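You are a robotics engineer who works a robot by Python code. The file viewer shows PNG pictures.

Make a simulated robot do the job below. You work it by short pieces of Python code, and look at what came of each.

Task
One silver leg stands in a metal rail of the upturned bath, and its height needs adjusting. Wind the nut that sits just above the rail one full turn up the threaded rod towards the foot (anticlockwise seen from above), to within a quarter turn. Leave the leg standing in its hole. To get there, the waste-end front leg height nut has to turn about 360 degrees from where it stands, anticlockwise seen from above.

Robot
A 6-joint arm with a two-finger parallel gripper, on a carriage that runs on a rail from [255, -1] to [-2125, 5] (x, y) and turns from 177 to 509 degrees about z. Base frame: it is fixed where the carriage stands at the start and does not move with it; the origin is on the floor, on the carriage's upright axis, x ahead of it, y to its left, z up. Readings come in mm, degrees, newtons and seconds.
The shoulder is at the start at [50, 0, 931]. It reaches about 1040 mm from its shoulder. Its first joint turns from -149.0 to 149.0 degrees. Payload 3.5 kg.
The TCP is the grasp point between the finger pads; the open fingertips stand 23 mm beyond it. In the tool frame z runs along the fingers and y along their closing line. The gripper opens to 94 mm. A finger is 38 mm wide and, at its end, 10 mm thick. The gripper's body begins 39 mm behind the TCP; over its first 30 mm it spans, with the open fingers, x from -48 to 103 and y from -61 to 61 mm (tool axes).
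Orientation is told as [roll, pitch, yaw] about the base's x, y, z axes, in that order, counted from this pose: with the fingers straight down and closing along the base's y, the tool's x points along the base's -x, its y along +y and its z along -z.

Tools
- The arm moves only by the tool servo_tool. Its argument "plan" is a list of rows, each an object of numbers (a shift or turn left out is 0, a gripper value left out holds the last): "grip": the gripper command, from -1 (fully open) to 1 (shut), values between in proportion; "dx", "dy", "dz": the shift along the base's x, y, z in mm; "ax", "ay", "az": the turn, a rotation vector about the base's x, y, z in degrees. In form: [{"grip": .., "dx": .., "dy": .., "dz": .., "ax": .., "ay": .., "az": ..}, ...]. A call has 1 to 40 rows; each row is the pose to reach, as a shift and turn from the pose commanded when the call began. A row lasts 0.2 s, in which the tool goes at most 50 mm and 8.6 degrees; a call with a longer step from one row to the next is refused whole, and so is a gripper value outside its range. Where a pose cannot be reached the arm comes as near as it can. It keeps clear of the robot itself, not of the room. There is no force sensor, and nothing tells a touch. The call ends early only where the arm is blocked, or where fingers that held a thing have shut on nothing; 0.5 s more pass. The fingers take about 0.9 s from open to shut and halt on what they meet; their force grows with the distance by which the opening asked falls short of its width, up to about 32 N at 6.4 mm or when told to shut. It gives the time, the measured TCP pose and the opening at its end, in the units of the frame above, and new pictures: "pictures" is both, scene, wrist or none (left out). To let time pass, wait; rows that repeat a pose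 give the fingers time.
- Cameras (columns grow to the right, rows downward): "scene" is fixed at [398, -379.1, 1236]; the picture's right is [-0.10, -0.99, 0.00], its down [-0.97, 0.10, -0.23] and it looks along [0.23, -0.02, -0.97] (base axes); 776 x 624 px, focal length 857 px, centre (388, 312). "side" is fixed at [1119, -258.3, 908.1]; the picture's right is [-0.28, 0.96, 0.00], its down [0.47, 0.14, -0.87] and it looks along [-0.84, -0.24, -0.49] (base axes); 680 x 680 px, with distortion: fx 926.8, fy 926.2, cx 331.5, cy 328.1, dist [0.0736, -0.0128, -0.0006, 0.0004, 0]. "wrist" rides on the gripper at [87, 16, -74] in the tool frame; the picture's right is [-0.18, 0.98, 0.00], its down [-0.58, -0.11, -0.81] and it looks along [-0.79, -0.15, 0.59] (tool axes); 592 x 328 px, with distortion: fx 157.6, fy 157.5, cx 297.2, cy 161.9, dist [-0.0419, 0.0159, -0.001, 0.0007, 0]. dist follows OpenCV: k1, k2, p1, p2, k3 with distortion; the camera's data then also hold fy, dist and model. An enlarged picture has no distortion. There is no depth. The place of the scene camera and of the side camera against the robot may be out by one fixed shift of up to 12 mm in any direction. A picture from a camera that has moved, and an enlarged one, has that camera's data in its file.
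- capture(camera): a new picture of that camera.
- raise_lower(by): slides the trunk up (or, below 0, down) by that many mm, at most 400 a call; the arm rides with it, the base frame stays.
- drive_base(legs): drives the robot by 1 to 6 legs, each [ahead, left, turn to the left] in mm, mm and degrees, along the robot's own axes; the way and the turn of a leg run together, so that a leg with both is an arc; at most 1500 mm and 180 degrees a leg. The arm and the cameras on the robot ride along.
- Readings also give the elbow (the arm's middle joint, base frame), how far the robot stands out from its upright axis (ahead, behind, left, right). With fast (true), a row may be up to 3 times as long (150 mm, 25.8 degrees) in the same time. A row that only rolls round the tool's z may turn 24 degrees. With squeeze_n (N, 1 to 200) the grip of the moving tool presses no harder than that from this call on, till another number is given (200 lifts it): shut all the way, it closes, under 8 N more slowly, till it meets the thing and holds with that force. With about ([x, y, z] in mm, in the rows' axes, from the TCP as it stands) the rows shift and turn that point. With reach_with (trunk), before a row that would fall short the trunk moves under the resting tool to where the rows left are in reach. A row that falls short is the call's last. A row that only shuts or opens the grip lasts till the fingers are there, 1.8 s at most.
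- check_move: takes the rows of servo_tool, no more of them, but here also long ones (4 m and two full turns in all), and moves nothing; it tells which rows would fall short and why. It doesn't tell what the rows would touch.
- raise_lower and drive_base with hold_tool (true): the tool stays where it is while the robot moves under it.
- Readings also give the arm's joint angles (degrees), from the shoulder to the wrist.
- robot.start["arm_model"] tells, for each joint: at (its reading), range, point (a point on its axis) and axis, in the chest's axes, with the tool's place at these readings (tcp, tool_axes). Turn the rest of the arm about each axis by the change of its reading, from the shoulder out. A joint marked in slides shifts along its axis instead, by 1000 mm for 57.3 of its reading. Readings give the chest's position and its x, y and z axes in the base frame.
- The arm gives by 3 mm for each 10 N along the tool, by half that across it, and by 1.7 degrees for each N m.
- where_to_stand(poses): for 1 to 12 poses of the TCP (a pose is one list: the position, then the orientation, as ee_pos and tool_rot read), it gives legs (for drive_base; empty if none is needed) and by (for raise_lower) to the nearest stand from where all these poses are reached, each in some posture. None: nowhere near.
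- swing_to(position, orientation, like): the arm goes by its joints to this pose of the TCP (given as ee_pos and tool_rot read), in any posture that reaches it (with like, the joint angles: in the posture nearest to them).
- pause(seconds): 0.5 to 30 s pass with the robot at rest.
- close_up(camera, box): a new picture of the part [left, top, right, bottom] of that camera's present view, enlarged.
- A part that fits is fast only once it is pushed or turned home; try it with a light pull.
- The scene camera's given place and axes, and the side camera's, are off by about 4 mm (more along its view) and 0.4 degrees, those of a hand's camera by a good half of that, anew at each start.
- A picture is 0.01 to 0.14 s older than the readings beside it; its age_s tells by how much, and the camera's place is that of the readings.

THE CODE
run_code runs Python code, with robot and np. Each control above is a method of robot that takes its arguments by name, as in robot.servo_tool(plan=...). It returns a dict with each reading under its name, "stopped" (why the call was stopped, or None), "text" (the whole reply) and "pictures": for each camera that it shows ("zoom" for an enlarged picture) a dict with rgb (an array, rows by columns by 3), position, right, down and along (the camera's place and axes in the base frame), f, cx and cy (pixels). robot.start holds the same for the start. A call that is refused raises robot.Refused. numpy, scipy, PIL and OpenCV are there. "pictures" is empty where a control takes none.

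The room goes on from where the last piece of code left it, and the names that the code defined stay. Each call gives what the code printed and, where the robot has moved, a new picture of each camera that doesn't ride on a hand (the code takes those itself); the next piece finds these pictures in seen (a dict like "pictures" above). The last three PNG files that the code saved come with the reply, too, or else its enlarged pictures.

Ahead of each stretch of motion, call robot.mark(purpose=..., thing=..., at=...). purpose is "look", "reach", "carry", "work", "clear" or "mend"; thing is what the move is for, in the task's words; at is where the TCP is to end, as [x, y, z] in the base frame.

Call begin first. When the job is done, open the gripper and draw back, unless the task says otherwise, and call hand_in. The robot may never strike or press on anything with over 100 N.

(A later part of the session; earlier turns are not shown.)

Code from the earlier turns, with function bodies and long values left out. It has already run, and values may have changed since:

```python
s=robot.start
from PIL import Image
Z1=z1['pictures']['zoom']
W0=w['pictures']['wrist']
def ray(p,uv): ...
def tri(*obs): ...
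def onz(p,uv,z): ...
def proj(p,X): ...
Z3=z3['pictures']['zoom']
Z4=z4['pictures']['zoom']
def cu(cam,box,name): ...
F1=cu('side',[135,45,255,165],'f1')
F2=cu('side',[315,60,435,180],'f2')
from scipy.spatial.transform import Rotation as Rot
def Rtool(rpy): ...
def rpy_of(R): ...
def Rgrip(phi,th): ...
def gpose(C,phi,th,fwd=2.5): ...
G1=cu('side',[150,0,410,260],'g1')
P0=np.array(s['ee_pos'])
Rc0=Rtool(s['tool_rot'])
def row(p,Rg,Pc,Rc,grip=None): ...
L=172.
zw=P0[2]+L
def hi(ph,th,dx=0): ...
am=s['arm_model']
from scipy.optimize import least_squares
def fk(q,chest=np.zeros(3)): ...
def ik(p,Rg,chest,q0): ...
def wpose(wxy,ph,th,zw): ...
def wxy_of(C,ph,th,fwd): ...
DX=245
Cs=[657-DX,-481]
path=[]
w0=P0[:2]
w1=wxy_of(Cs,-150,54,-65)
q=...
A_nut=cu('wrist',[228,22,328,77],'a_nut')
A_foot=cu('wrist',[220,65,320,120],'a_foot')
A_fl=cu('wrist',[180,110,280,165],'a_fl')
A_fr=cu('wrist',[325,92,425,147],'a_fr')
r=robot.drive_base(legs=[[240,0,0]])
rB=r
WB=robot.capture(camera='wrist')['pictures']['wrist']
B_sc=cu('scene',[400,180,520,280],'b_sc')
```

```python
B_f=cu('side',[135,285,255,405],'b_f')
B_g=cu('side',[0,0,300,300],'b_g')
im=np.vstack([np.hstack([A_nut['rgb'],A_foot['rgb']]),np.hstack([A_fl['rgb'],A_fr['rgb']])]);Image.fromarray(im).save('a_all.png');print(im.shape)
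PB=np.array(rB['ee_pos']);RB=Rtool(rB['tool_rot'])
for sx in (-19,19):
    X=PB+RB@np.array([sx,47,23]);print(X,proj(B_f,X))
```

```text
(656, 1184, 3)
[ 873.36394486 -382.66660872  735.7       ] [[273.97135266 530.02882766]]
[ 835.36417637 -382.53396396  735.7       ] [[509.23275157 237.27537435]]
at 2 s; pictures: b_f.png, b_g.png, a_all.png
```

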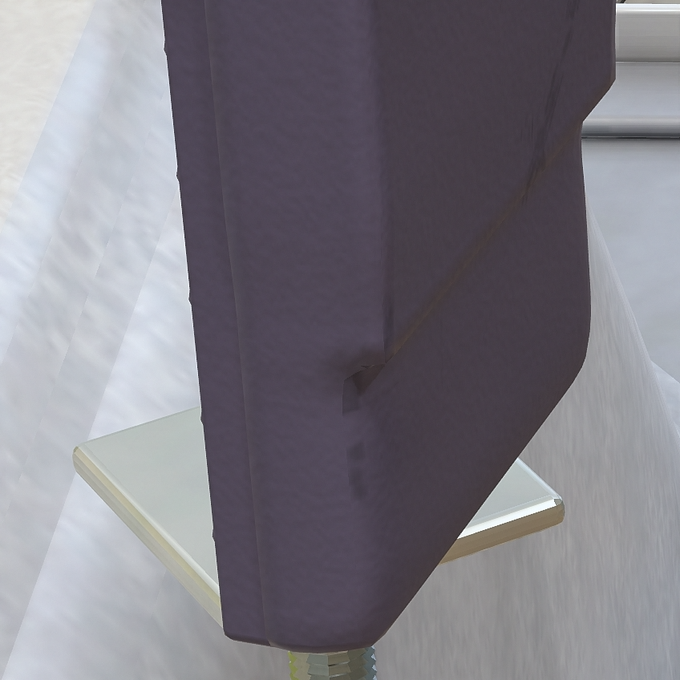

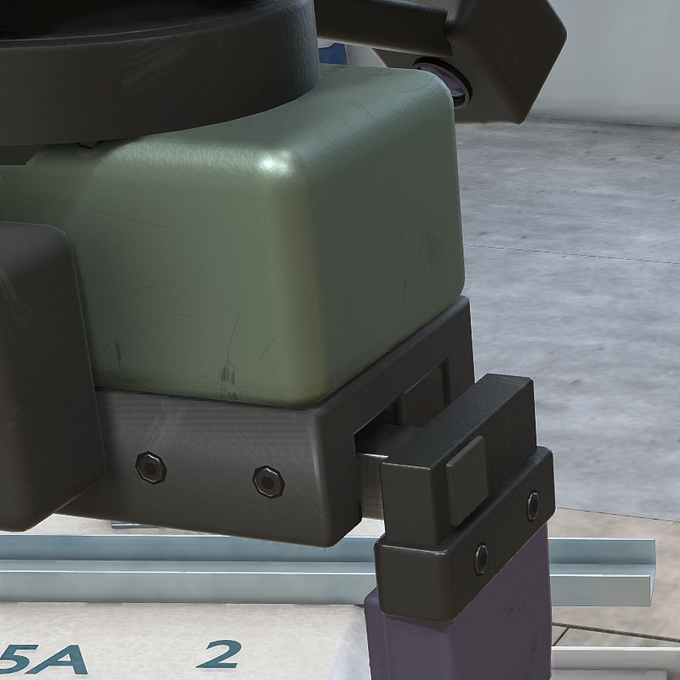

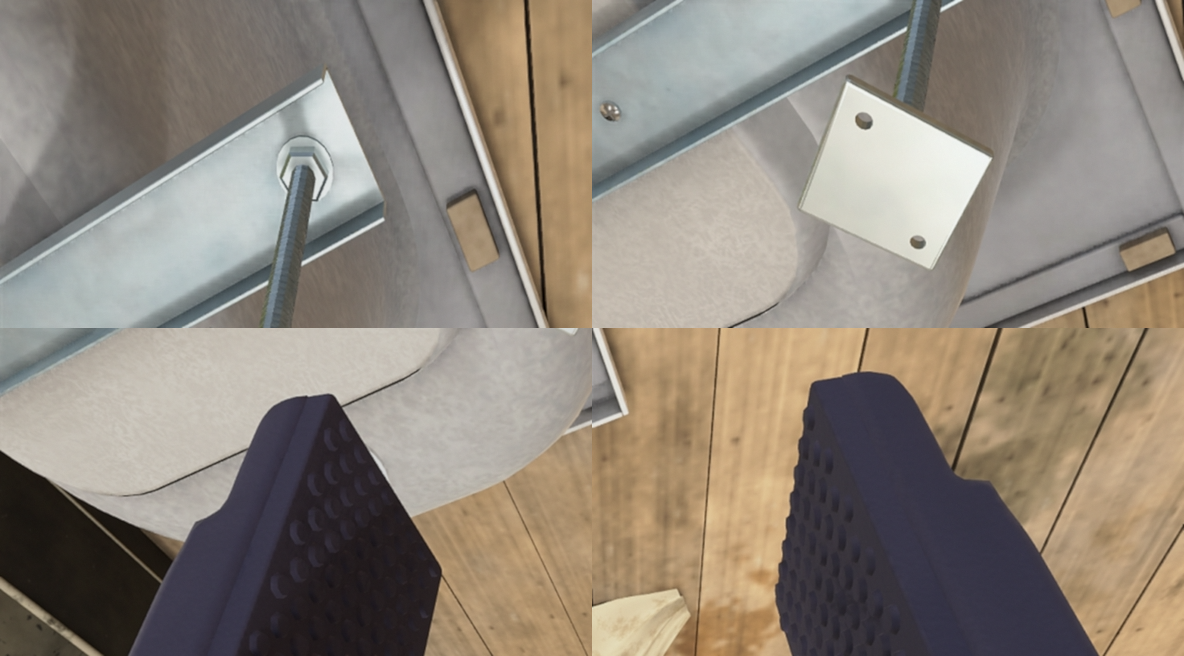

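```python
poses={'A':(P0,Rc0),'B':(PB,RB)}
for n,Wp in (('A',W0),('B',WB)):
    p,Rm=poses[n];print(n,Rm.T@(Wp['position']-p),(Rm.T@np.stack([Wp['right'],Wp['down'],Wp['along']],1)).round(4).T.ravel())
camT=np.mean([poses[n][1].T@(Wp['position']-poses[n][0]) for n,Wp in (('A',W0),('B',WB))],0)
camR=Rot.from_matrix([poses[n][1].T@np.stack([Wp['right'],Wp['down'],Wp['along']],1) for n,Wp in (('A',W0),('B',WB))]).mean().as_matrix()
# tool points: name -> (xyz, sigma)
TP={'Lp':([19,-47.4,23],.5),'Lm':([-19,-47.4,23],.5),'Rp':([19,47.4,23],.5),'Rm':([-19,47.4,23],.5),
    'box':([-48,15,-42],20),'scr1':([-24,20,-47],20),'scr2':([-24,37,-47],20)}
WP={'nut':[657,-481,420],'h1':[676,-478,605],'h2':[640,-481,605],'n_top':[628,-463,428],'f_top':[676,-450,428],'n_bot':[628,-463,410],'f_bot':[676,-450,410]}
OBS=[('side',F1,(485,528),'Lp','A'),('side',F1,(352,633),'Lm','A'),('side',F2,(225,639),'Rm','A'),('scene',Z4,(523,276),'Lp','A'),
('side',B_f,(224,638),'Rm','B'),
('wrist',A_fl,(331,65),'Lp','A'),('wrist',A_fl,(442,243),'Lm','A'),('wrist',A_fr,(220,53),'Rp','A'),
('side',G1,(338,141),'box','A'),('side',B_g,(30,531),'box','B'),
('side',G1,(403,111),'scr1','A'),('side',B_g,(150,467),'scr1','B'),('side',G1,(488,117),'scr2','A'),('side',B_g,(267,482),'scr2','B'),
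('side',Z1,(304,277),'nut',None),('scene',B_sc,(371,323),'nut',None),('wrist',A_nut,(303,178),'nut','A'),
('side',Z3,(272,402),'h1',None),('scene',Z4,(334,136),'h1',None),('wrist',A_foot,(325.5,242.5),'h1','A'),
('side',Z3,(382.5,226),'h2',None),('scene',Z4,(395.5,398),'h2',None),('wrist',A_foot,(271.5,121),'h2','A'),
('side',Z1,(521,92),'n_top',None),('scene',B_sc,(296,502),'n_top',None),('wrist',A_nut,(322,81),'n_top','A'),
('side',Z1,(479,399),'f_top',None),('scene',B_sc,(180,227),'f_top',None),('wrist',A_nut,(384,219),'f_top','A'),
('side',Z1,(487,520),'f_bot',None),('scene',B_sc,(288,538),'n_bot',None),('wrist',A_nut,(327,66),'n_bot','A')]
def BA(OBS,verbose=True,extra=None):
    names=['common','side_t','side_r','scene_t','scene_r','wrist_t','wrist_r']+[f'{n}_{k}' for n in poses for k in 'tr']+list(TP)+list(WP)
    ix={n:slice(3*i,3*i+3) for i,n in enumerate(names)}
    sig={'common':7,'side_t':3,'side_r':.3,'scene_t':3,'scene_r':.3,'wrist_t':2,'wrist_r':.2}
    for n in poses:sig[n+'_t']=.6;sig[n+'_r']=.08
    for n in TP:sig[n]=TP[n][1]
    for n in WP:sig[n]=100
    rv=lambda v:Rot.from_rotvec(v,degrees=True).as_matrix()
    def pose(x,n):return poses[n][0]+x[ix[n+'_t']],rv(x[ix[n+'_r']])@poses[n][1]
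    def cam(x,c,pic,n):
        if c=='wrist':
            p,Rm=pose(x,n);o=p+Rm@(camT+x[ix['wrist_t']]);Q=Rm@rv(x[ix['wrist_r']])@camR
        else:
            o=pic['position']+x[ix['common']]+x[ix[c+'_t']];Q=rv(x[ix[c+'_r']])@np.stack([pic['right'],pic['down'],pic['along']],1)
        d=dict(pic);d.update(position=o,right=Q[:,0],down=Q[:,1],along=Q[:,2]);return d
    def res(x):
        out=[]
        for c,pic,uv,pt,n in OBS:
            if pt in TP:p,Rm=pose(x,n);X=p+Rm@(np.array(TP[pt][0])+x[ix[pt]])
            else:X=np.array(WP[pt])+x[ix[pt]]
            out.append((proj(cam(x,c,pic,n),X)[0]-uv)/(1.5 if c=='wrist' else 2.5))
        for n in names:out.append(x[ix[n]]/sig[n])
        return np.concatenate(out)
    r=least_squares(res,np.zeros(3*len(names)));x=r.x
    sd=np.sqrt(np.diag(np.linalg.inv(r.jac.T@r.jac)))
    if verbose:
        print('res',[(o[0],o[3],o[4],*r.fun[2*i:2*i+2].round(1).tolist()) for i,o in enumerate(OBS) if np.abs(r.fun[2*i:2*i+2]).max()>1.3])
        for n in names:print(n,((np.array(TP[n][0]) if n in TP else np.array(WP[n]) if n in WP else 0)+x[ix[n]]).round(2),sd[ix[n]].round(1))
    return dict(x=x,ix=ix,pt=lambda n:np.array(WP[n])+x[ix[n]],cam=lambda c,pic,n=None:cam(x,c,pic,n),pose=lambda n:pose(x,n))
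ba=BA(OBS)
```

```text
A [ 86.82447693  13.94848402 -74.2       ] [-1.829e-01  9.831e-01 -1.000e-04 -5.809e-01 -1.081e-01 -8.068e-01
 -7.932e-01 -1.475e-01  5.908e-01]
B [ 86.75392596  15.29726548 -74.6       ] [-1.826e-01  9.831e-01  8.000e-04 -5.801e-01 -1.071e-01 -8.075e-01
 -7.938e-01 -1.478e-01  5.899e-01]
res []
common [-3.92  1.02  4.23] [2.4 2.4 2.9]
side_t [2.03 1.52 1.53] [2.4 2.3 2.5]
side_r [-0.02  0.25 -0.2 ] [0.2 0.2 0.2]
scene_t [-2.75 -1.33 -0.75] [2.5 2.3 2.6]
scene_r [-0.07  0.01 -0.22] [0.2 0.2 0.2]
wrist_t [ 0.68 -0.17 -0.61] [0.6 0.5 0.6]
wrist_r [ 0.05  0.09 -0.04] [0.1 0.2 0.2]
A_t [ 0.34 -0.08 -0.13] [0.6 0.5 0.5]
A_r [-0.    0.01  0.01] [0.1 0.1 0.1]
B_t [-0.32  0.08  0.1 ] [0.6 0.5 0.5]
B_r [-0.    0.01  0.01] [0.1 0.1 0.1]
Lp [ 18.55 -47.58  23.18] [0.3 0.3 0.3]
Lm [-18.67 -47.38  22.98] [0.4 0.3 0.3]
Rp [18.9  47.42 22.92] [0.4 0.4 0.5]
Rm [-18.84  47.55  22.98] [0.5 0.4 0.4]
box [-45.1   14.25 -45.29] [1.7 1.1 0.9]
scr1 [-26.82  21.6  -47.88] [2.  1.1 0.9]
scr2 [-27.22  39.33 -47.88] [2.1 1.  0.9]
nut [ 657.65 -479.6   418.7 ] [1.  1.1 2. ]
h1 [ 675.68 -478.48  603.96] [0.8 0.7 0.9]
h2 [ 639.2  -481.49  604.11] [0.8 0.8 1. ]
n_top [ 627.5  -463.3   424.98] [1.  1.1 2. ]
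f_top [ 675.34 -450.42  424.54] [1.  1.  1.9]
n_bot [ 632.43 -465.07  386.89] [ 3.6  1.8 13.3]
f_bot [ 677.79 -449.31  408.18] [63.  27.8 72.5]
at 2 s; pictures: none, as the robot has not moved
```

```python
def ease(n,ramp=2):
    v=np.minimum(1,np.minimum((np.arange(n)+1)/(ramp+1),(n-np.arange(n))/(ramp+1)));return np.cumsum(v)/v.sum()
def gcmd(wd):return 1-2*wd/94.
def mkrows(path,Pc,Rc,grips=None):
    rows=[row(p,Rg,Pc,Rc,None if grips is None else grips[i]) for i,(p,Rg) in enumerate(path)]
    pp=[(Pc,Rc)]+list(path)
    print('rows',len(rows),'max step',max(np.linalg.norm(b[0]-a[0]) for a,b in zip(pp,pp[1:])).round(1),max(np.degrees(Rot.from_matrix(b[1]@a[1].T).magnitude()) for a,b in zip(pp,pp[1:])).round(1))
    return rows
def state(r):
    p=np.array(r['ee_pos']);Rm=Rtool(r['tool_rot']);z=Rm[:,2]
    print('phi %.2f th %.2f ytilt %.2f'%(np.degrees(np.arctan2(-Rm[0,1],Rm[1,1])),np.degrees(np.arccos(-z[2])),np.degrees(np.arcsin(Rm[2,1]))),'corner',(p+Rm@[19,0,23]).round(1),'wrist',(p-L*z).round(1),'w',r['grip_width'],r['joint angles'],r['stopped'])
    return p,Rm
Cn=np.array([657.6,-479.8])
Pc=np.array([854.3,-429.0,759.0]);Rc=Rtool([0,0,-0.1]);zw=Pc[2]+L
w0=Pc[:2];w1=wxy_of(Cn,-150,53,-65)
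ts=ease(22)
path=[wpose(w0+(w1-w0)*t,-150*t,53*t,zw) for t in ts]
rows=mkrows(path,Pc,Rc,[gcmd(28)]*len(ts))
ck=robot.check_move(plan=rows)['text'];print(ck)
if ck.startswith('every'):
    robot.mark(purpose='reach',thing='waste-end front leg height nut',at=path[-1][0].round().tolist())
    r=robot.servo_tool(plan=rows,pictures='wrist');print(r['text']);Pc,Rc=path[-1];print(Pc)
    poses['C']=state(r);WC=r['pictures']['wrist'];Image.fromarray(WC['rgb']).save('wc.png')
    print(proj(WC,[ba['pt'](n) for n in ('nut','h1','h2')]))
```

```text
rows 22 max step 20.8 8.0
every row is in reach
clock: 6.8
ee_pos: [721.0, -444.6, 828.3]
tool_rot: [0.2, -53.1, -150.3]
grip_width: 27.7
joint angles: [34.1, 0.0, 7.7, 7.7, -50.2, -110.3, 106.3]
elbow: [756.7, -318.8, 931.8]
joints allow a turn about the tool's z of: [60.0, -100.0]
trunk travel left (down, up): [-456.0, 514.0]
robot x, y, heading: [237.8, -1.1, -0.0]
stands out: [665.0, 2573.0, 220.0, 479.0]
chest position: [238.7, 0.6, 931.4]
chest axes: [[1.0, -0.003, 0.0], [0.003, 1.0, 0.0], [0.0, 0.0, 1.0]]
[ 719.8967851  -443.83293435  827.48781602]
phi -150.14 th 53.10 ytilt 0.12 corner [ 715.  -448.1  799.3] wrist [ 840.2 -375.9  931.6] w 27.7 [34.1, 0.0, 7.7, 7.7, -50.2, -110.3, 106.3] None
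[[ -2063.66850653 -17646.49741836]
 [   258.7048743    -264.90699915]
 [   258.71342607   -123.98033558]]
at 7 s; pictures: scene, side, wc.png
```

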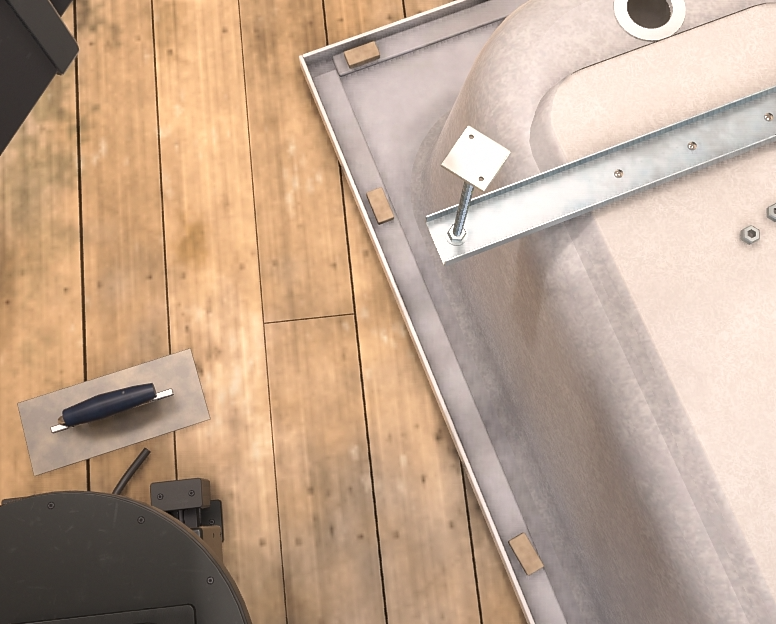

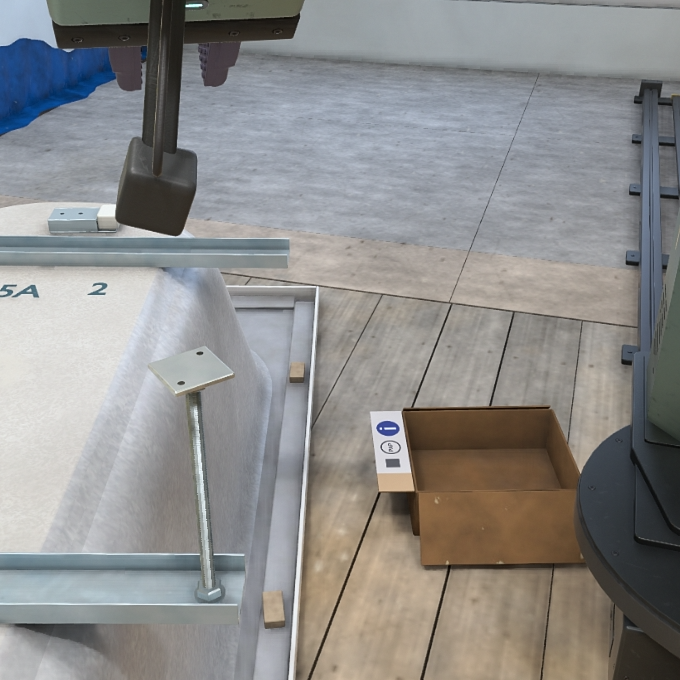

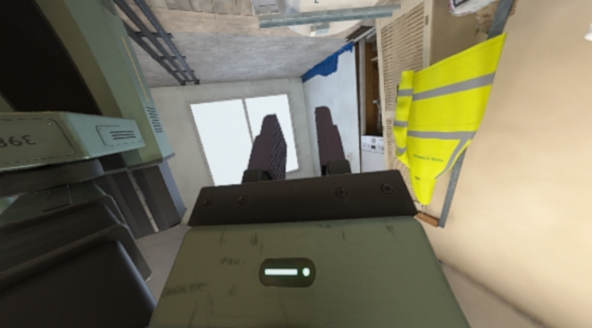

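```python
robot.mark(purpose='reach',thing='waste-end front leg height nut',at=[721,-445,462])
r=robot.raise_lower(by=-366);print(r['text']);Pc=Pc+[0,0,-366]
poses['D']=state(r)
WD=robot.capture(camera='wrist')['pictures']['wrist'];Image.fromarray(WD['rgb']).save('wd.png')
for n,Wp in (('C',WC),('D',WD)):
    p,Rm=poses[n];print(n,Rm.T@(Wp['position']-p))
D1=cu('wrist',[215,80,365,163],'d1')
D2=cu('scene',[385,150,515,280],'d2')
print(proj(D1,[ba['pt'](n) for n in ('nut','n_top','f_top')]))
```

```text
clock: 11.3
ee_pos: [721.7, -445.2, 460.1]
tool_rot: [-0.1, -53.0, -150.1]
grip_width: 27.7
joint angles: [34.1, 0.0, 7.7, 7.7, -50.0, -110.2, 106.2]
elbow: [758.2, -321.5, 566.5]
trunk travel left (down, up): [-90.0, 880.0]
robot x, y, heading: [237.8, -1.1, -0.0]
stands out: [665.0, 2573.0, 220.0, 479.0]
chest position: [237.9, -0.4, 563.6]
chest axes: [[1.0, -0.003, 0.0], [0.003, 1.0, 0.0], [0.0, 0.0, 1.0]]
phi -150.18 th 53.00 ytilt -0.06 corner [ 715.7 -448.6  431.1] wrist [ 840.9 -377.   563.6] w 27.7 [34.1, 0.0, 7.7, 7.7, -50.0, -110.2, 106.2] None
C [ 86.981571    17.46389915 -74.81676639]
D [ 85.44962206  17.13792645 -73.71230268]
[[319.62365254  80.6769073 ]
 [239.45307343 121.64046998]
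 [241.49895352 107.45914073]]
at 11 s; pictures: scene, side, wd.png, d1.png, d2.png
```

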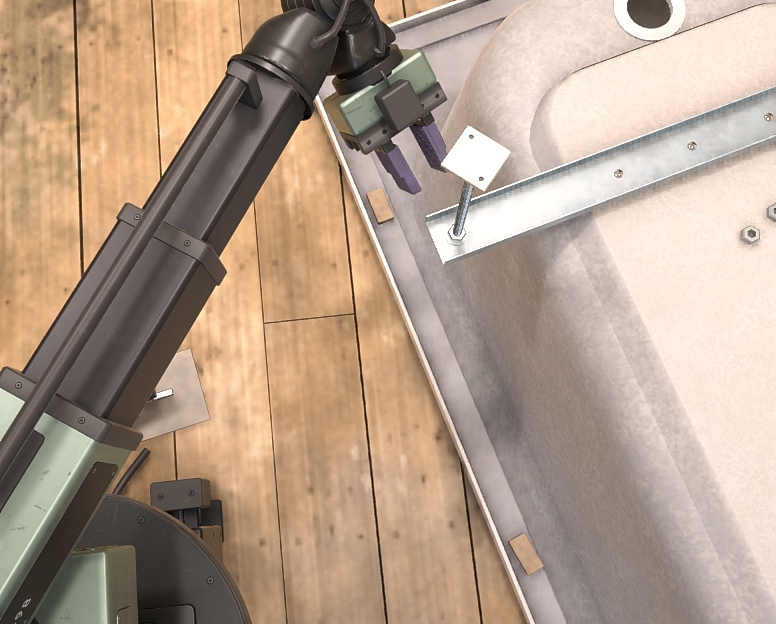

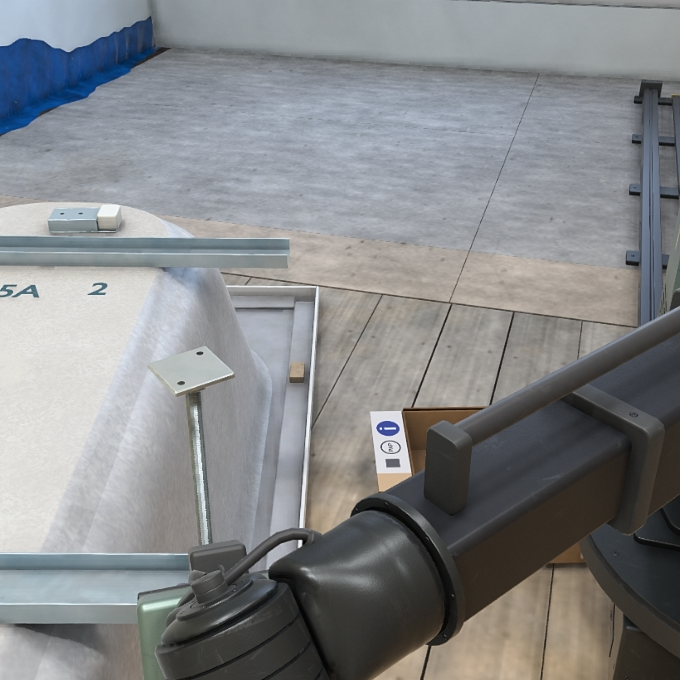

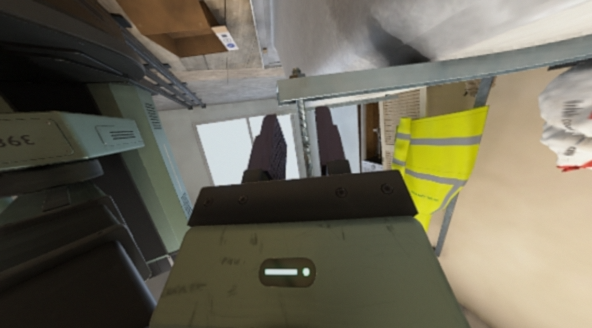

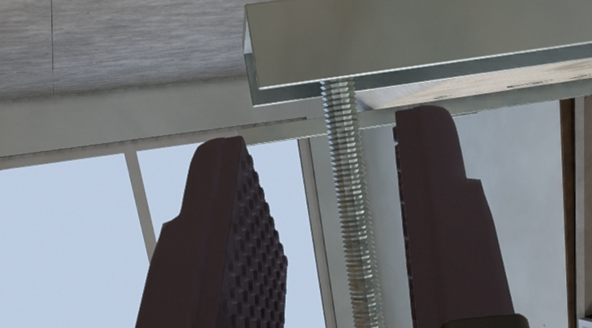

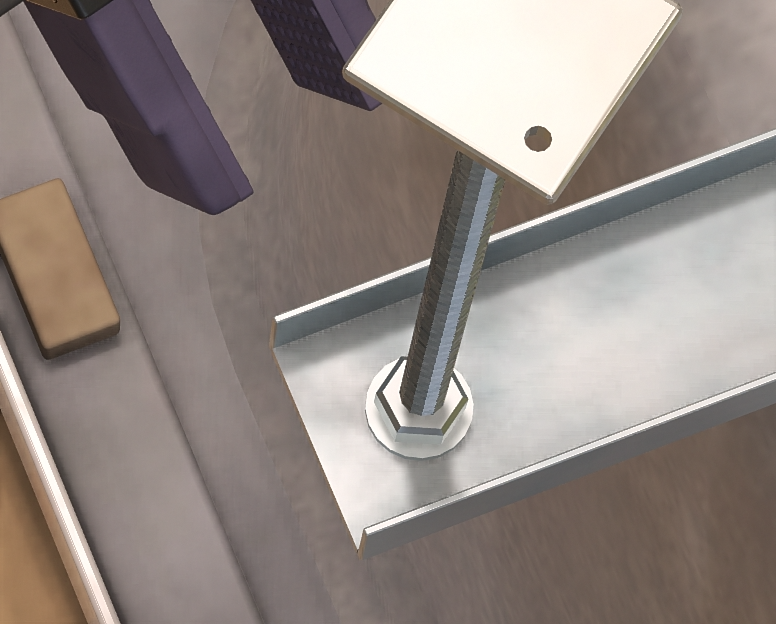

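```python
D3=cu('wrist',[245,62,345,117],'d3')
D4=cu('wrist',[245,90,345,145],'d4')
camT=np.array([87,16.2,-74.3])
hw=27.7/2+.5
TP.update({'Lp2':([19,-hw,23],.4),'Lm2':([-19,-hw,23],.4),'Rp2':([19,hw,23],.4),'Rm2':([-19,hw,23],.4)})
p,Rm=poses['D']
for n in ('Lp2','Lm2','Rp2','Rm2'):
    X=p+Rm@TP[n][0];print(n,proj(ba['cam']('scene',D2),X).round(),proj(D1,X).round())
print(D3['f'],D4['f'])
```

```text
Lp2 [[191. 165.]] [[224. 132.]]
Lm2 [[262. 195.]] [[274. 266.]]
Rp2 [[301.  90.]] [[376. 108.]]
Rm2 [[376. 117.]] [[396. 250.]]
915.3 922.4
at 11 s; pictures: d3.png, d4.png
```

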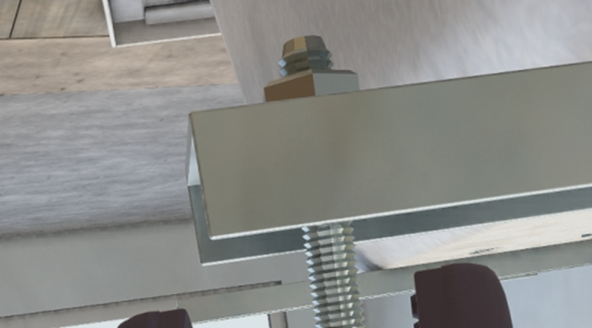

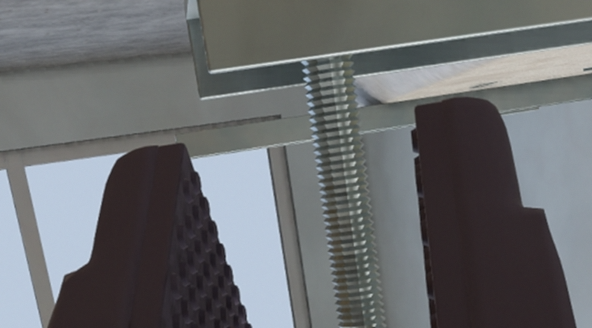

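```python
OBS+=[('wrist',D4,(210,73),'f_top','D'),('wrist',D4,(201,99),'n_top','D'),('wrist',D3,(191,112),'f_bot','D'),
('wrist',D4,(185,143),'Lp2','D'),('wrist',D4,(415,104),'Rp2','D'),('wrist',D1,(287,262),'Lm2','D'),
('scene',D2,(254,194),'Lm2','D'),('scene',D2,(369,111),'Rm2','D'),('scene',D2,(296,85),'Rp2','D')]
ba=BA(OBS)
p,Rm=ba['pose']('D');print('corner',p+Rm@[19,0,23])
sc=ba['cam']('scene',B_sc);sd=ba['cam']('side',Z1);N=ba['pt']('nut')
def hexang(cam,uvs,z,c=None):
    X=np.array([onz(cam,uv,z)[:2] for uv in uvs])
    def f(v):
        d=X-v[:2];a=np.degrees(np.arctan2(d[:,1],d[:,0]));e=(a-v[2]+30)%60-30
        return np.r_[np.linalg.norm(d,axis=1)-v[3],np.radians(e)*v[3]]
    d=X[0]-N[:2];r=least_squares(f,[*N[:2],np.degrees(np.arctan2(d[1],d[0])),9.8]);v=r.x;v[2]%=60;return v.round(2)
print(hexang(sc,[(312,323),(338,375),(397,379),(430,331),(345,277)],N[2]-1))
print(hexang(sd,[(231,317),(300,342),(375,309),(379,249),(236,255)],N[2]-1))
# heights on the near vertical edge of the nut and washer
V=onz(sd,(300,342),N[2]-1)
for uv in [(300,329),(300,342),(303,380)]:
    o,d=ray(sd,uv);t=np.linalg.norm((V-o)[:2])/np.linalg.norm(d[:2]);print(uv,(o+t*d).round(1))
cw=ba['cam']('wrist',D4,'D');print('rod',proj(cw,[[N[0],N[1],z] for z in (425,445,465)]))
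```

```text
res []
common [-3.25  2.55  6.69] [2.4 2.3 2.6]
side_t [2.82 1.89 2.17] [2.3 2.3 2.5]
side_r [-0.05 -0.06 -0.09] [0.1 0.1 0.1]
scene_t [-3.42 -1.42 -0.94] [2.4 2.3 2.6]
scene_r [-0.18  0.12 -0.33] [0.1 0.1 0.2]
wrist_t [ 0.49 -1.6  -1.06] [0.5 0.4 0.5]
wrist_r [ 0.12  0.15 -0.03] [0.1 0.1 0.2]
A_t [ 0.16 -0.21 -0.65] [0.5 0.5 0.5]
A_r [-0.02  0.04  0.01] [0.1 0.1 0.1]
B_t [-0.11 -0.11  0.21] [0.6 0.5 0.5]
B_r [0. 0. 0.] [0.1 0.1 0.1]
C_t [ 0. -0. -0.] [0.6 0.6 0.6]
C_r [-0.  0.  0.] [0.1 0.1 0.1]
D_t [-0.02  0.3   0.4 ] [0.5 0.5 0.6]
D_r [-0.01  0.01  0.  ] [0.1 0.1 0.1]
Lp [ 18.42 -47.82  23.26] [0.3 0.3 0.3]
Lm [-18.82 -47.59  22.96] [0.3 0.3 0.3]
Rp [18.89 47.47 22.9 ] [0.4 0.4 0.4]
Rm [-18.86  47.81  23.03] [0.5 0.4 0.4]
box [-45.27  14.45 -46.08] [1.7 1.1 0.8]
scr1 [-26.62  21.72 -48.51] [2.  1.1 0.8]
scr2 [-26.81  39.51 -48.43] [2.1 1.  0.9]
Lp2 [ 18.78 -14.45  22.81] [0.3 0.2 0.3]
Lm2 [-18.71 -14.64  23.3 ] [0.3 0.3 0.3]
Rp2 [18.97 14.64 23.01] [0.3 0.2 0.3]
Rm2 [-18.95  14.33  22.87] [0.4 0.3 0.3]
nut [ 657.9  -480.93  414.64] [0.6 0.6 0.8]
h1 [ 675.89 -479.28  602.35] [0.5 0.5 0.5]
h2 [ 639.29 -482.31  602.41] [0.5 0.5 0.6]
n_top [ 627.5  -464.46  420.77] [0.7 0.5 0.7]
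f_top [ 675.68 -451.43  420.62] [0.6 0.5 0.7]
n_bot [ 632.32 -466.26  382.99] [ 3.5  1.6 13.3]
f_bot [ 676.36 -451.24  401.92] [0.9 0.6 0.7]
corner [ 715.63839739 -448.32262486  431.4863811 ]
[ 657.56 -481.04   19.24    9.63]
[ 657.69 -480.9    19.61    9.84]
(300, 329) [ 666.8 -477.6  415.7]
(300, 342) [ 666.8 -477.7  413.6]
(303, 380) [ 666.9 -477.8  407.5]
rod [[333.02880558  94.31449651]
 [346.82666528 201.08012646]
 [359.80813152 301.5286345 ]]
at 11 s; pictures: none, as the robot has not moved
```

```python
Cn=np.array([657.7,-480.9])
Pc=ba['pose']('D')[0].copy();Rc=Rgrip(-150.1,53);zw=(Pc-L*Rc[:,2])[2]
off=(Pc-L*Rc[:,2])[:2]-wxy_of(Cn,-150.1,53,-66)
print(off,zw)
path=[]
for t in ease(6):
    ph=-150.1-10.4*t
    path.append(wpose(wxy_of(Cn,ph,53,-66+68*t)+off*(1-t),ph,53,zw))
rows=mkrows(path,Pc,Rc)
ck=robot.check_move(plan=rows)['text'];print(ck)
if ck.startswith('every'):
    robot.mark(purpose='reach',thing='waste-end front leg height nut',at=path[-1][0].round().tolist())
    r=robot.servo_tool(plan=rows,pictures='wrist');print(r['text']);Pc,Rc=path[-1];print(Pc)
    poses['E']=state(r);WE=r['pictures']['wrist']
    E1=cu('wrist',[245,75,345,130],'e1')
    E3=cu('wrist',[195,95,395,205],'e3')
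    E2=cu('scene',[395,170,520,270],'e2')
```

```text
[ 0.7492034  -0.35440163] 564.0127345610821
rows 6 max step 17.2 2.6
every row is in reach
clock: 12.8
ee_pos: [662.3, -479.5, 461.3]
tool_rot: [0.1, -52.9, -160.3]
grip_width: 27.7
joint angles: [40.5, 0.0, 7.5, 7.5, -49.0, -113.1, 108.9]
elbow: [714.4, -367.7, 563.9]
joints allow a turn about the tool's z of: [60.0, -100.0]
trunk travel left (down, up): [-90.0, 880.0]
robot x, y, heading: [237.8, -1.1, -0.0]
stands out: [617.0, 2573.0, 220.0, 518.0]
chest position: [237.9, -0.4, 563.8]
chest axes: [[1.0, -0.003, 0.0], [0.003, 1.0, 0.0], [0.0, 0.0, 1.0]]
[ 662.35111688 -479.25295313  460.50055058]
phi -160.22 th 52.90 ytilt 0.06 corner [ 655.8 -481.9  432.3] wrist [ 791.4 -433.   565.1] w 27.7 [40.5, 0.0, 7.5, 7.5, -49.0, -113.1, 108.9] None
at 13 s; pictures: scene, side, e1.png, e3.png, e2.png
```

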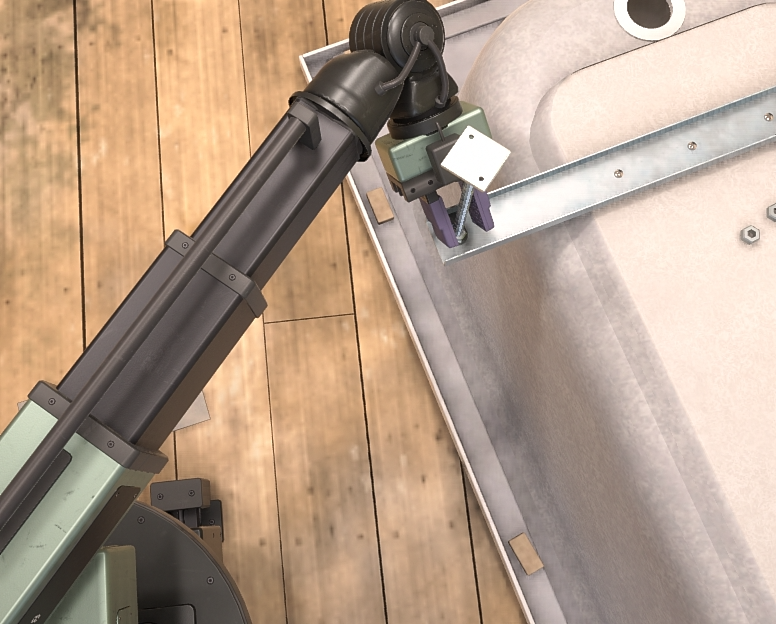

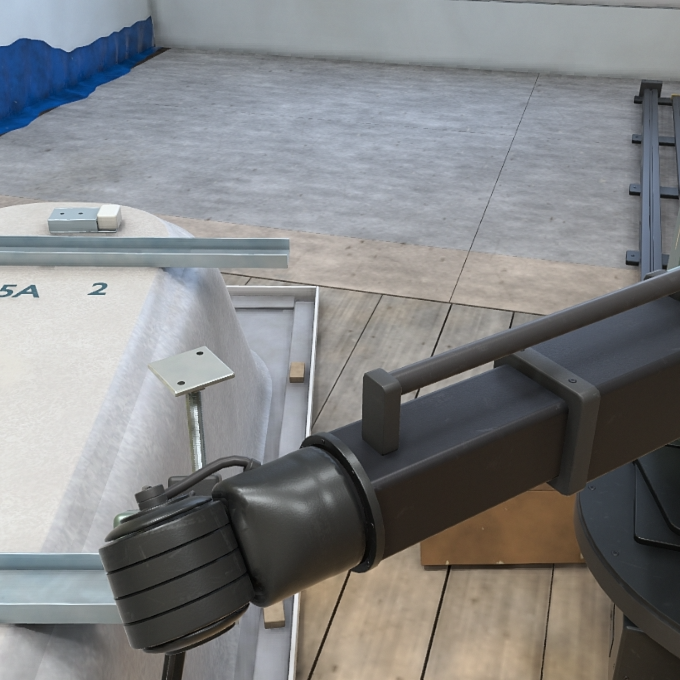

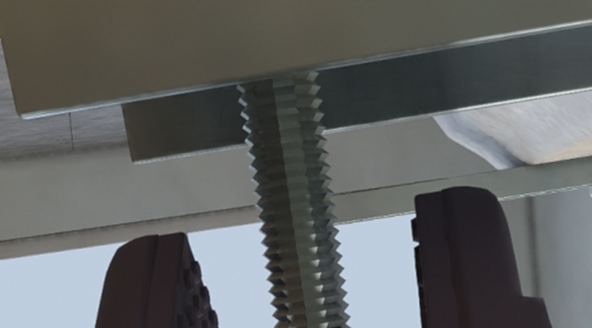

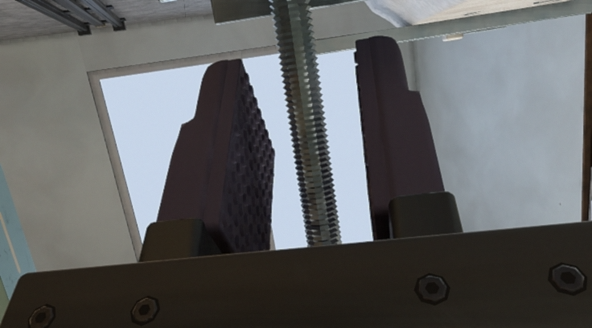

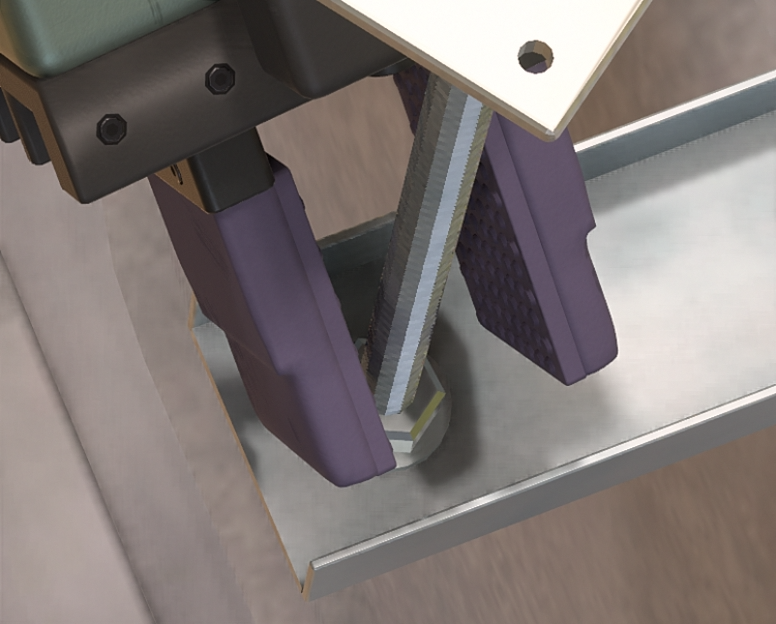

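```python
OBS+=[('wrist',E1,(20,118),'f_top','E'),('wrist',E1,(132,163),'n_top','E'),
('wrist',E1,(186,232),'Lp2','E'),('wrist',E1,(414,195),'Rp2','E'),
('scene',E2,(397,467),'Lm2','E'),('scene',E2,(567,386),'Rm2','E'),('scene',E2,(479,321),'Rp2','E')]
ba=BA(OBS,verbose=False)
for n in ('nut','n_top','f_top','h1','h2'):print(n,ba['pt'](n).round(2))
p,Rm=ba['pose']('E');print(p,'corner',p+Rm@[19,0,23],rpy_of(Rm))
N=ba['pt']('nut');sc=ba['cam']('scene',B_sc)
print(hexang(sc,[(312,323),(338,375),(397,379),(430,331),(345,277)],N[2]-1))
cw=ba['cam']('wrist',E1,'E');print('rod',proj(cw,[[Cn[0],Cn[1],z] for z in (422,432,442)]))
for c,pic,uv,pt,n in OBS[-7:]:
    X=p+Rm@(TP[pt][0]+ba['x'][ba['ix'][pt]]) if pt in TP else ba['pt'](pt);print(pt,uv,proj(ba['cam'](c,pic,n),X).round(1))
```

```text
nut [ 657.73 -481.1   414.78]
n_top [ 627.35 -464.57  420.89]
f_top [ 675.5  -451.62  420.79]
h1 [ 675.77 -479.42  602.42]
h2 [ 639.17 -482.45  602.47]
[ 662.51458637 -479.20229114  461.07498238] corner [ 656.04844612 -481.56325217  432.04715275] [ 1.08438242e-01 -5.29001988e+01 -1.60303827e+02]
[ 657.4  -481.25   19.27    9.63]
rod [[281.87600818 124.17364241]
 [294.33200591 211.06081986]
 [306.19748998 293.82885195]]
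f_top (20, 118) [[ 19.8 117.8]]
n_top (132, 163) [[132.5 163.1]]
Lp2 (186, 232) [[185.6 231.6]]
Rp2 (414, 195) [[414.1 193.9]]
Lm2 (397, 467) [[398.4 466.5]]
Rm2 (567, 386) [[566.5 385.5]]
Rp2 (479, 321) [[480.  322.1]]
at 13 s; pictures: none, as the robot has not moved
```

```python
Cn=np.array([657.6,-481.2])
robot.mark(purpose='reach',thing='waste-end front leg height nut',at=[662,-479,439])
r=robot.raise_lower(by=-22.4);print(r['text']);Pc=Pc+[0,0,-22.4]
poses['F']=state(r)
F_1=cu('wrist',[235,85,335,140],'f_1')
F_3=cu('wrist',[205,55,385,155],'f_3')
F_2=cu('scene',[395,170,520,270],'f_2')
print(proj(ba['cam']('wrist',F_1,'E'),np.array([ba['pt'](n) for n in ('f_top','f_bot','n_top')])+[0,0,22.4]))
p,Rm=ba['pose']('E');print(proj(ba['cam']('scene',F_2),[p+Rm@TP[n][0]-[0,0,22.4] for n in ('Lm2','Rm2','Rp2')]))
```

```text
clock: 13.8
ee_pos: [661.5, -478.9, 439.5]
tool_rot: [0.1, -52.9, -160.3]
grip_width: 27.7
joint angles: [40.5, 0.0, 7.5, 7.5, -49.1, -113.1, 108.8]
elbow: [714.5, -368.1, 541.6]
trunk travel left (down, up): [-67.0, 903.0]
robot x, y, heading: [237.8, -1.1, -0.0]
stands out: [617.0, 2573.0, 220.0, 518.0]
chest position: [238.3, 1.4, 543.6]
chest axes: [[1.0, -0.003, 0.0], [0.003, 1.0, 0.0], [0.0, 0.0, 1.0]]
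phi -160.22 th 52.90 ytilt 0.06 corner [ 655.  -481.3  410.5] wrist [ 790.6 -432.4  543.3] w 27.7 [40.5, 0.0, 7.5, 7.5, -49.1, -113.1, 108.8] None
[[130.03969667 293.16852879]
 [ 85.49404596  98.39360209]
 [220.75666778 257.45247285]]
[[388.57143328 507.46208787]
 [550.23310089 431.00676837]
 [465.1863487  368.44035227]]
at 14 s; pictures: scene, side, f_1.png, f_3.png, f_2.png
```

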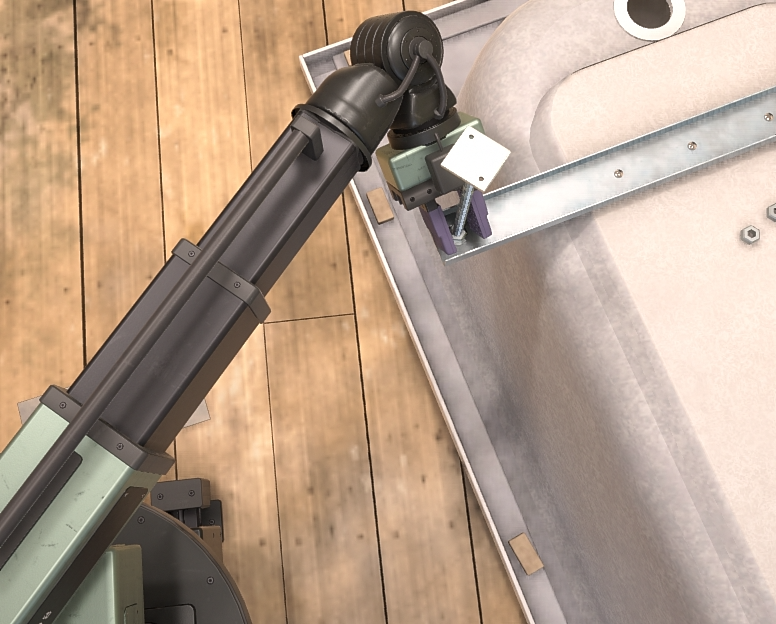

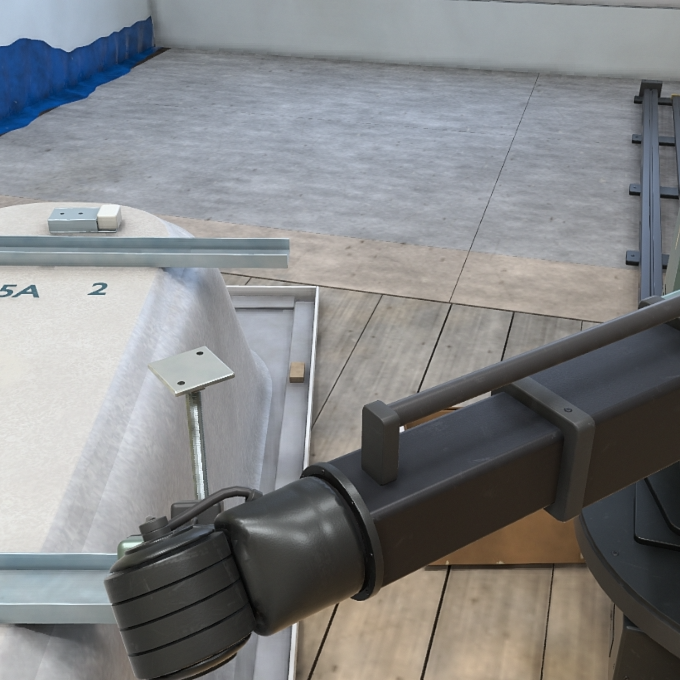

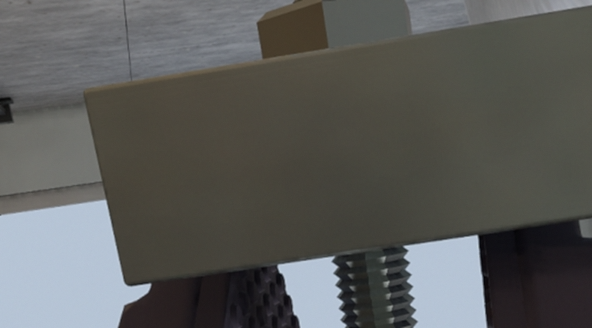

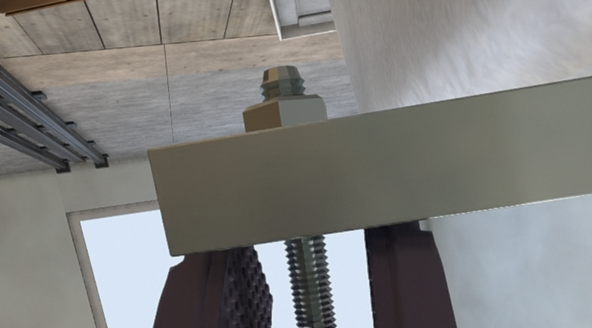

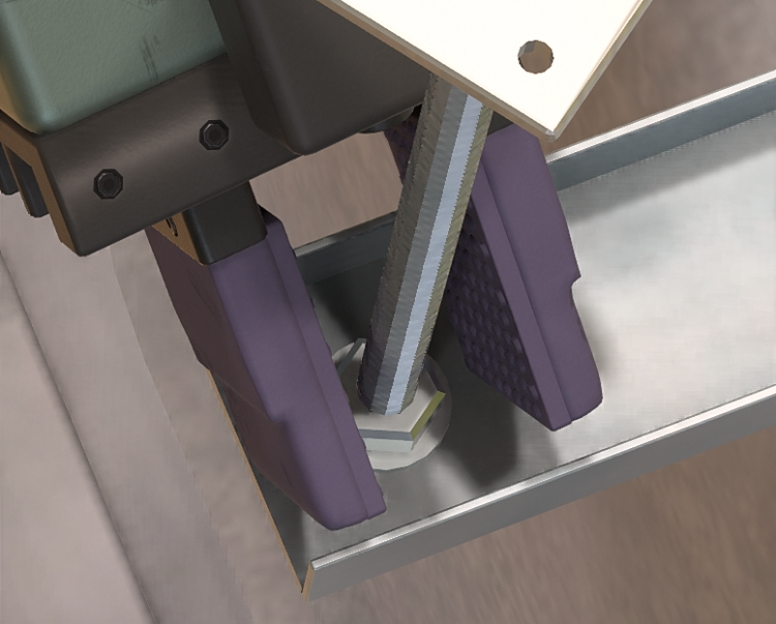

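```python
zw=(Pc-L*Rc[:,2])[2]
Cc=np.array([657.5,-481.1])   # nut axis in the commanded frame
TH=52.7
path=[wpose(wxy_of(Cc,-160.7,TH,2),-160.7,TH,zw)]*2
rows=mkrows(path,Pc,Rc,[1,1])
robot.mark(purpose='reach',thing='waste-end front leg height nut',at=path[-1][0].round().tolist())
r=robot.servo_tool(plan=rows);print(r['text']);Pc,Rc=path[-1];print(Pc)
poses['G']=state(r)
G_3=cu('wrist',[205,55,385,155],'g_3')
G_2=cu('scene',[395,170,520,270],'g_2')
```

```text
rows 2 max step 0.8 0.4
clock: 14.5
ee_pos: [660.4, -479.9, 437.6]
tool_rot: [0.2, -52.8, -160.8]
grip_width: 17.8
joint angles: [40.7, 0.0, 7.6, 7.6, -48.8, -113.3, 109.2]
elbow: [714.3, -367.2, 542.7]
joints allow a turn about the tool's z of: [60.0, -100.0]
trunk travel left (down, up): [-67.0, 903.0]
robot x, y, heading: [237.8, -1.1, -0.0]
stands out: [616.0, 2573.0, 220.0, 519.0]
chest position: [238.3, 1.4, 543.7]
chest axes: [[1.0, -0.0031, 0.0], [0.0031, 1.0, 0.0], [0.0, 0.0, 1.0]]
[ 662.0133604  -479.51944367  437.38272972]
phi -160.64 th 52.80 ytilt 0.12 corner [ 654.  -482.2  408.6] wrist [ 789.6 -434.3  541.6] w 17.8 [40.7, 0.0, 7.6, 7.6, -48.8, -113.3, 109.2] None
at 15 s; pictures: scene, side, g_3.png, g_2.png
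```

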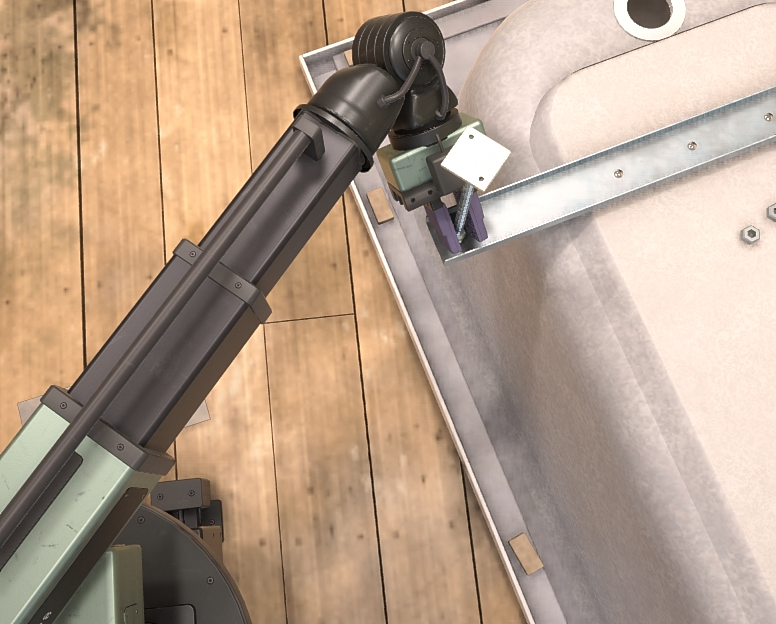

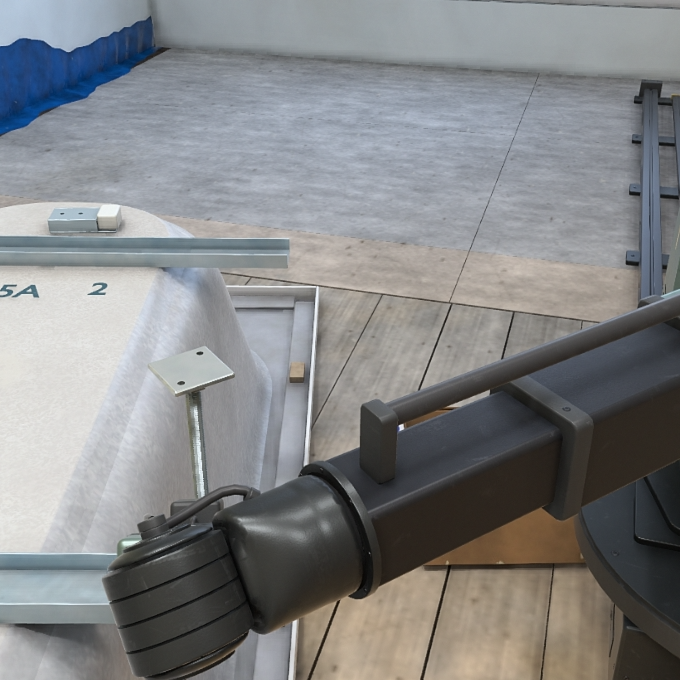

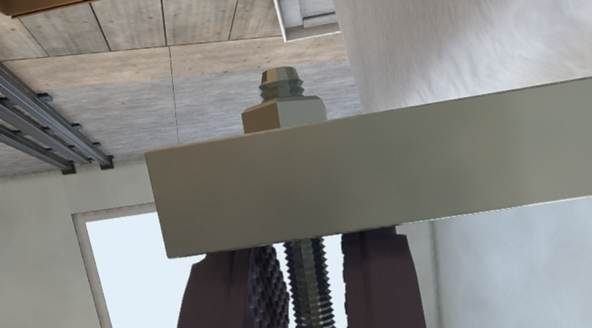

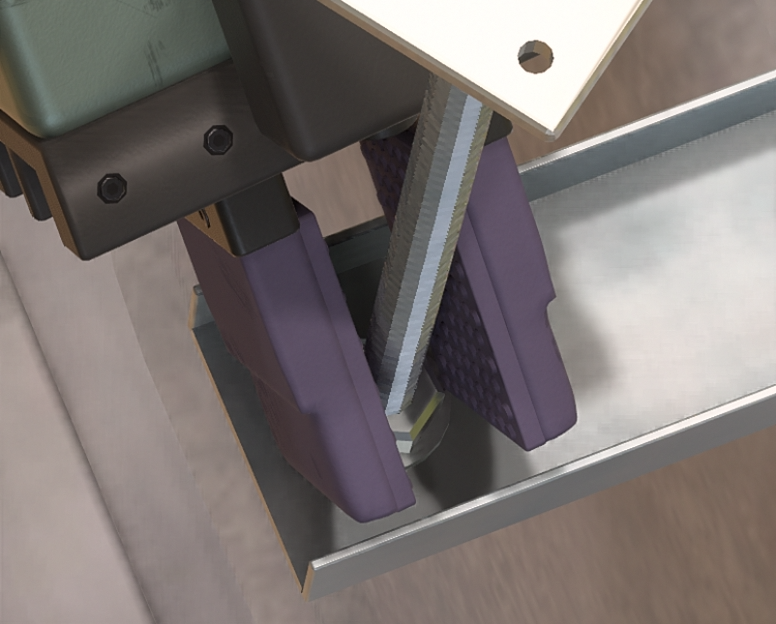

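```python
PH0=-160.7
def th_at(turned):return TH+0.585*turned/360   # follows the 1.5 mm pitch
def arc(a0,a1,n,base=0,ramp=1):
    out=[]
    for t in ease(n,ramp):
        a=a0+(a1-a0)*t;th=th_at(base+a);out.append(wpose(wxy_of(Cc,PH0+a,th,2),PH0+a,th,zw))
    return out
path=arc(0,32,9)
rows=mkrows(path,Pc,Rc)
ck=robot.check_move(plan=rows)['text'];print(ck)
if ck.startswith('every'):
    robot.mark(purpose='work',thing='waste-end front leg height nut',at=path[-1][0].round().tolist())
    r=robot.servo_tool(plan=rows);print(r['text']);Pc,Rc=path[-1];print(Pc)
    poses['H']=state(r)
    H_3=cu('wrist',[215,55,395,155],'h_3')
    H_2=cu('scene',[395,170,520,270],'h_2')
    H_1=cu('side',[150,525,270,645],'h_1')
```

```text
rows 9 max step 0.3 4.0
every row is in reach
clock: 16.6
ee_pos: [660.4, -479.3, 438.4]
tool_rot: [0.4, -53.0, -128.9]
grip_width: 17.8
joint angles: [38.8, 0.0, 5.4, 5.4, -53.0, -89.6, 90.0]
elbow: [669.4, -307.7, 542.3]
joints allow a turn about the tool's z of: [80.0, -260.0]
trunk travel left (down, up): [-67.0, 903.0]
robot x, y, heading: [237.8, -1.1, -0.0]
stands out: [570.0, 2573.0, 221.0, 512.0]
chest position: [239.3, -0.3, 542.5]
chest axes: [[1.0, -0.003, 0.0002], [0.003, 1.0, -0.0002], [-0.0002, 0.0002, 1.0]]
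[ 660.50646316 -477.34732054  437.50694782]
phi -128.58 th 53.00 ytilt 0.24 corner [ 656.2 -484.8  409.4] wrist [ 745.7 -371.6  541.9] w 17.8 [38.8, 0.0, 5.4, 5.4, -53.0, -89.6, 90.0] None
at 17 s; pictures: scene, side, h_3.png, h_2.png, h_1.png
```

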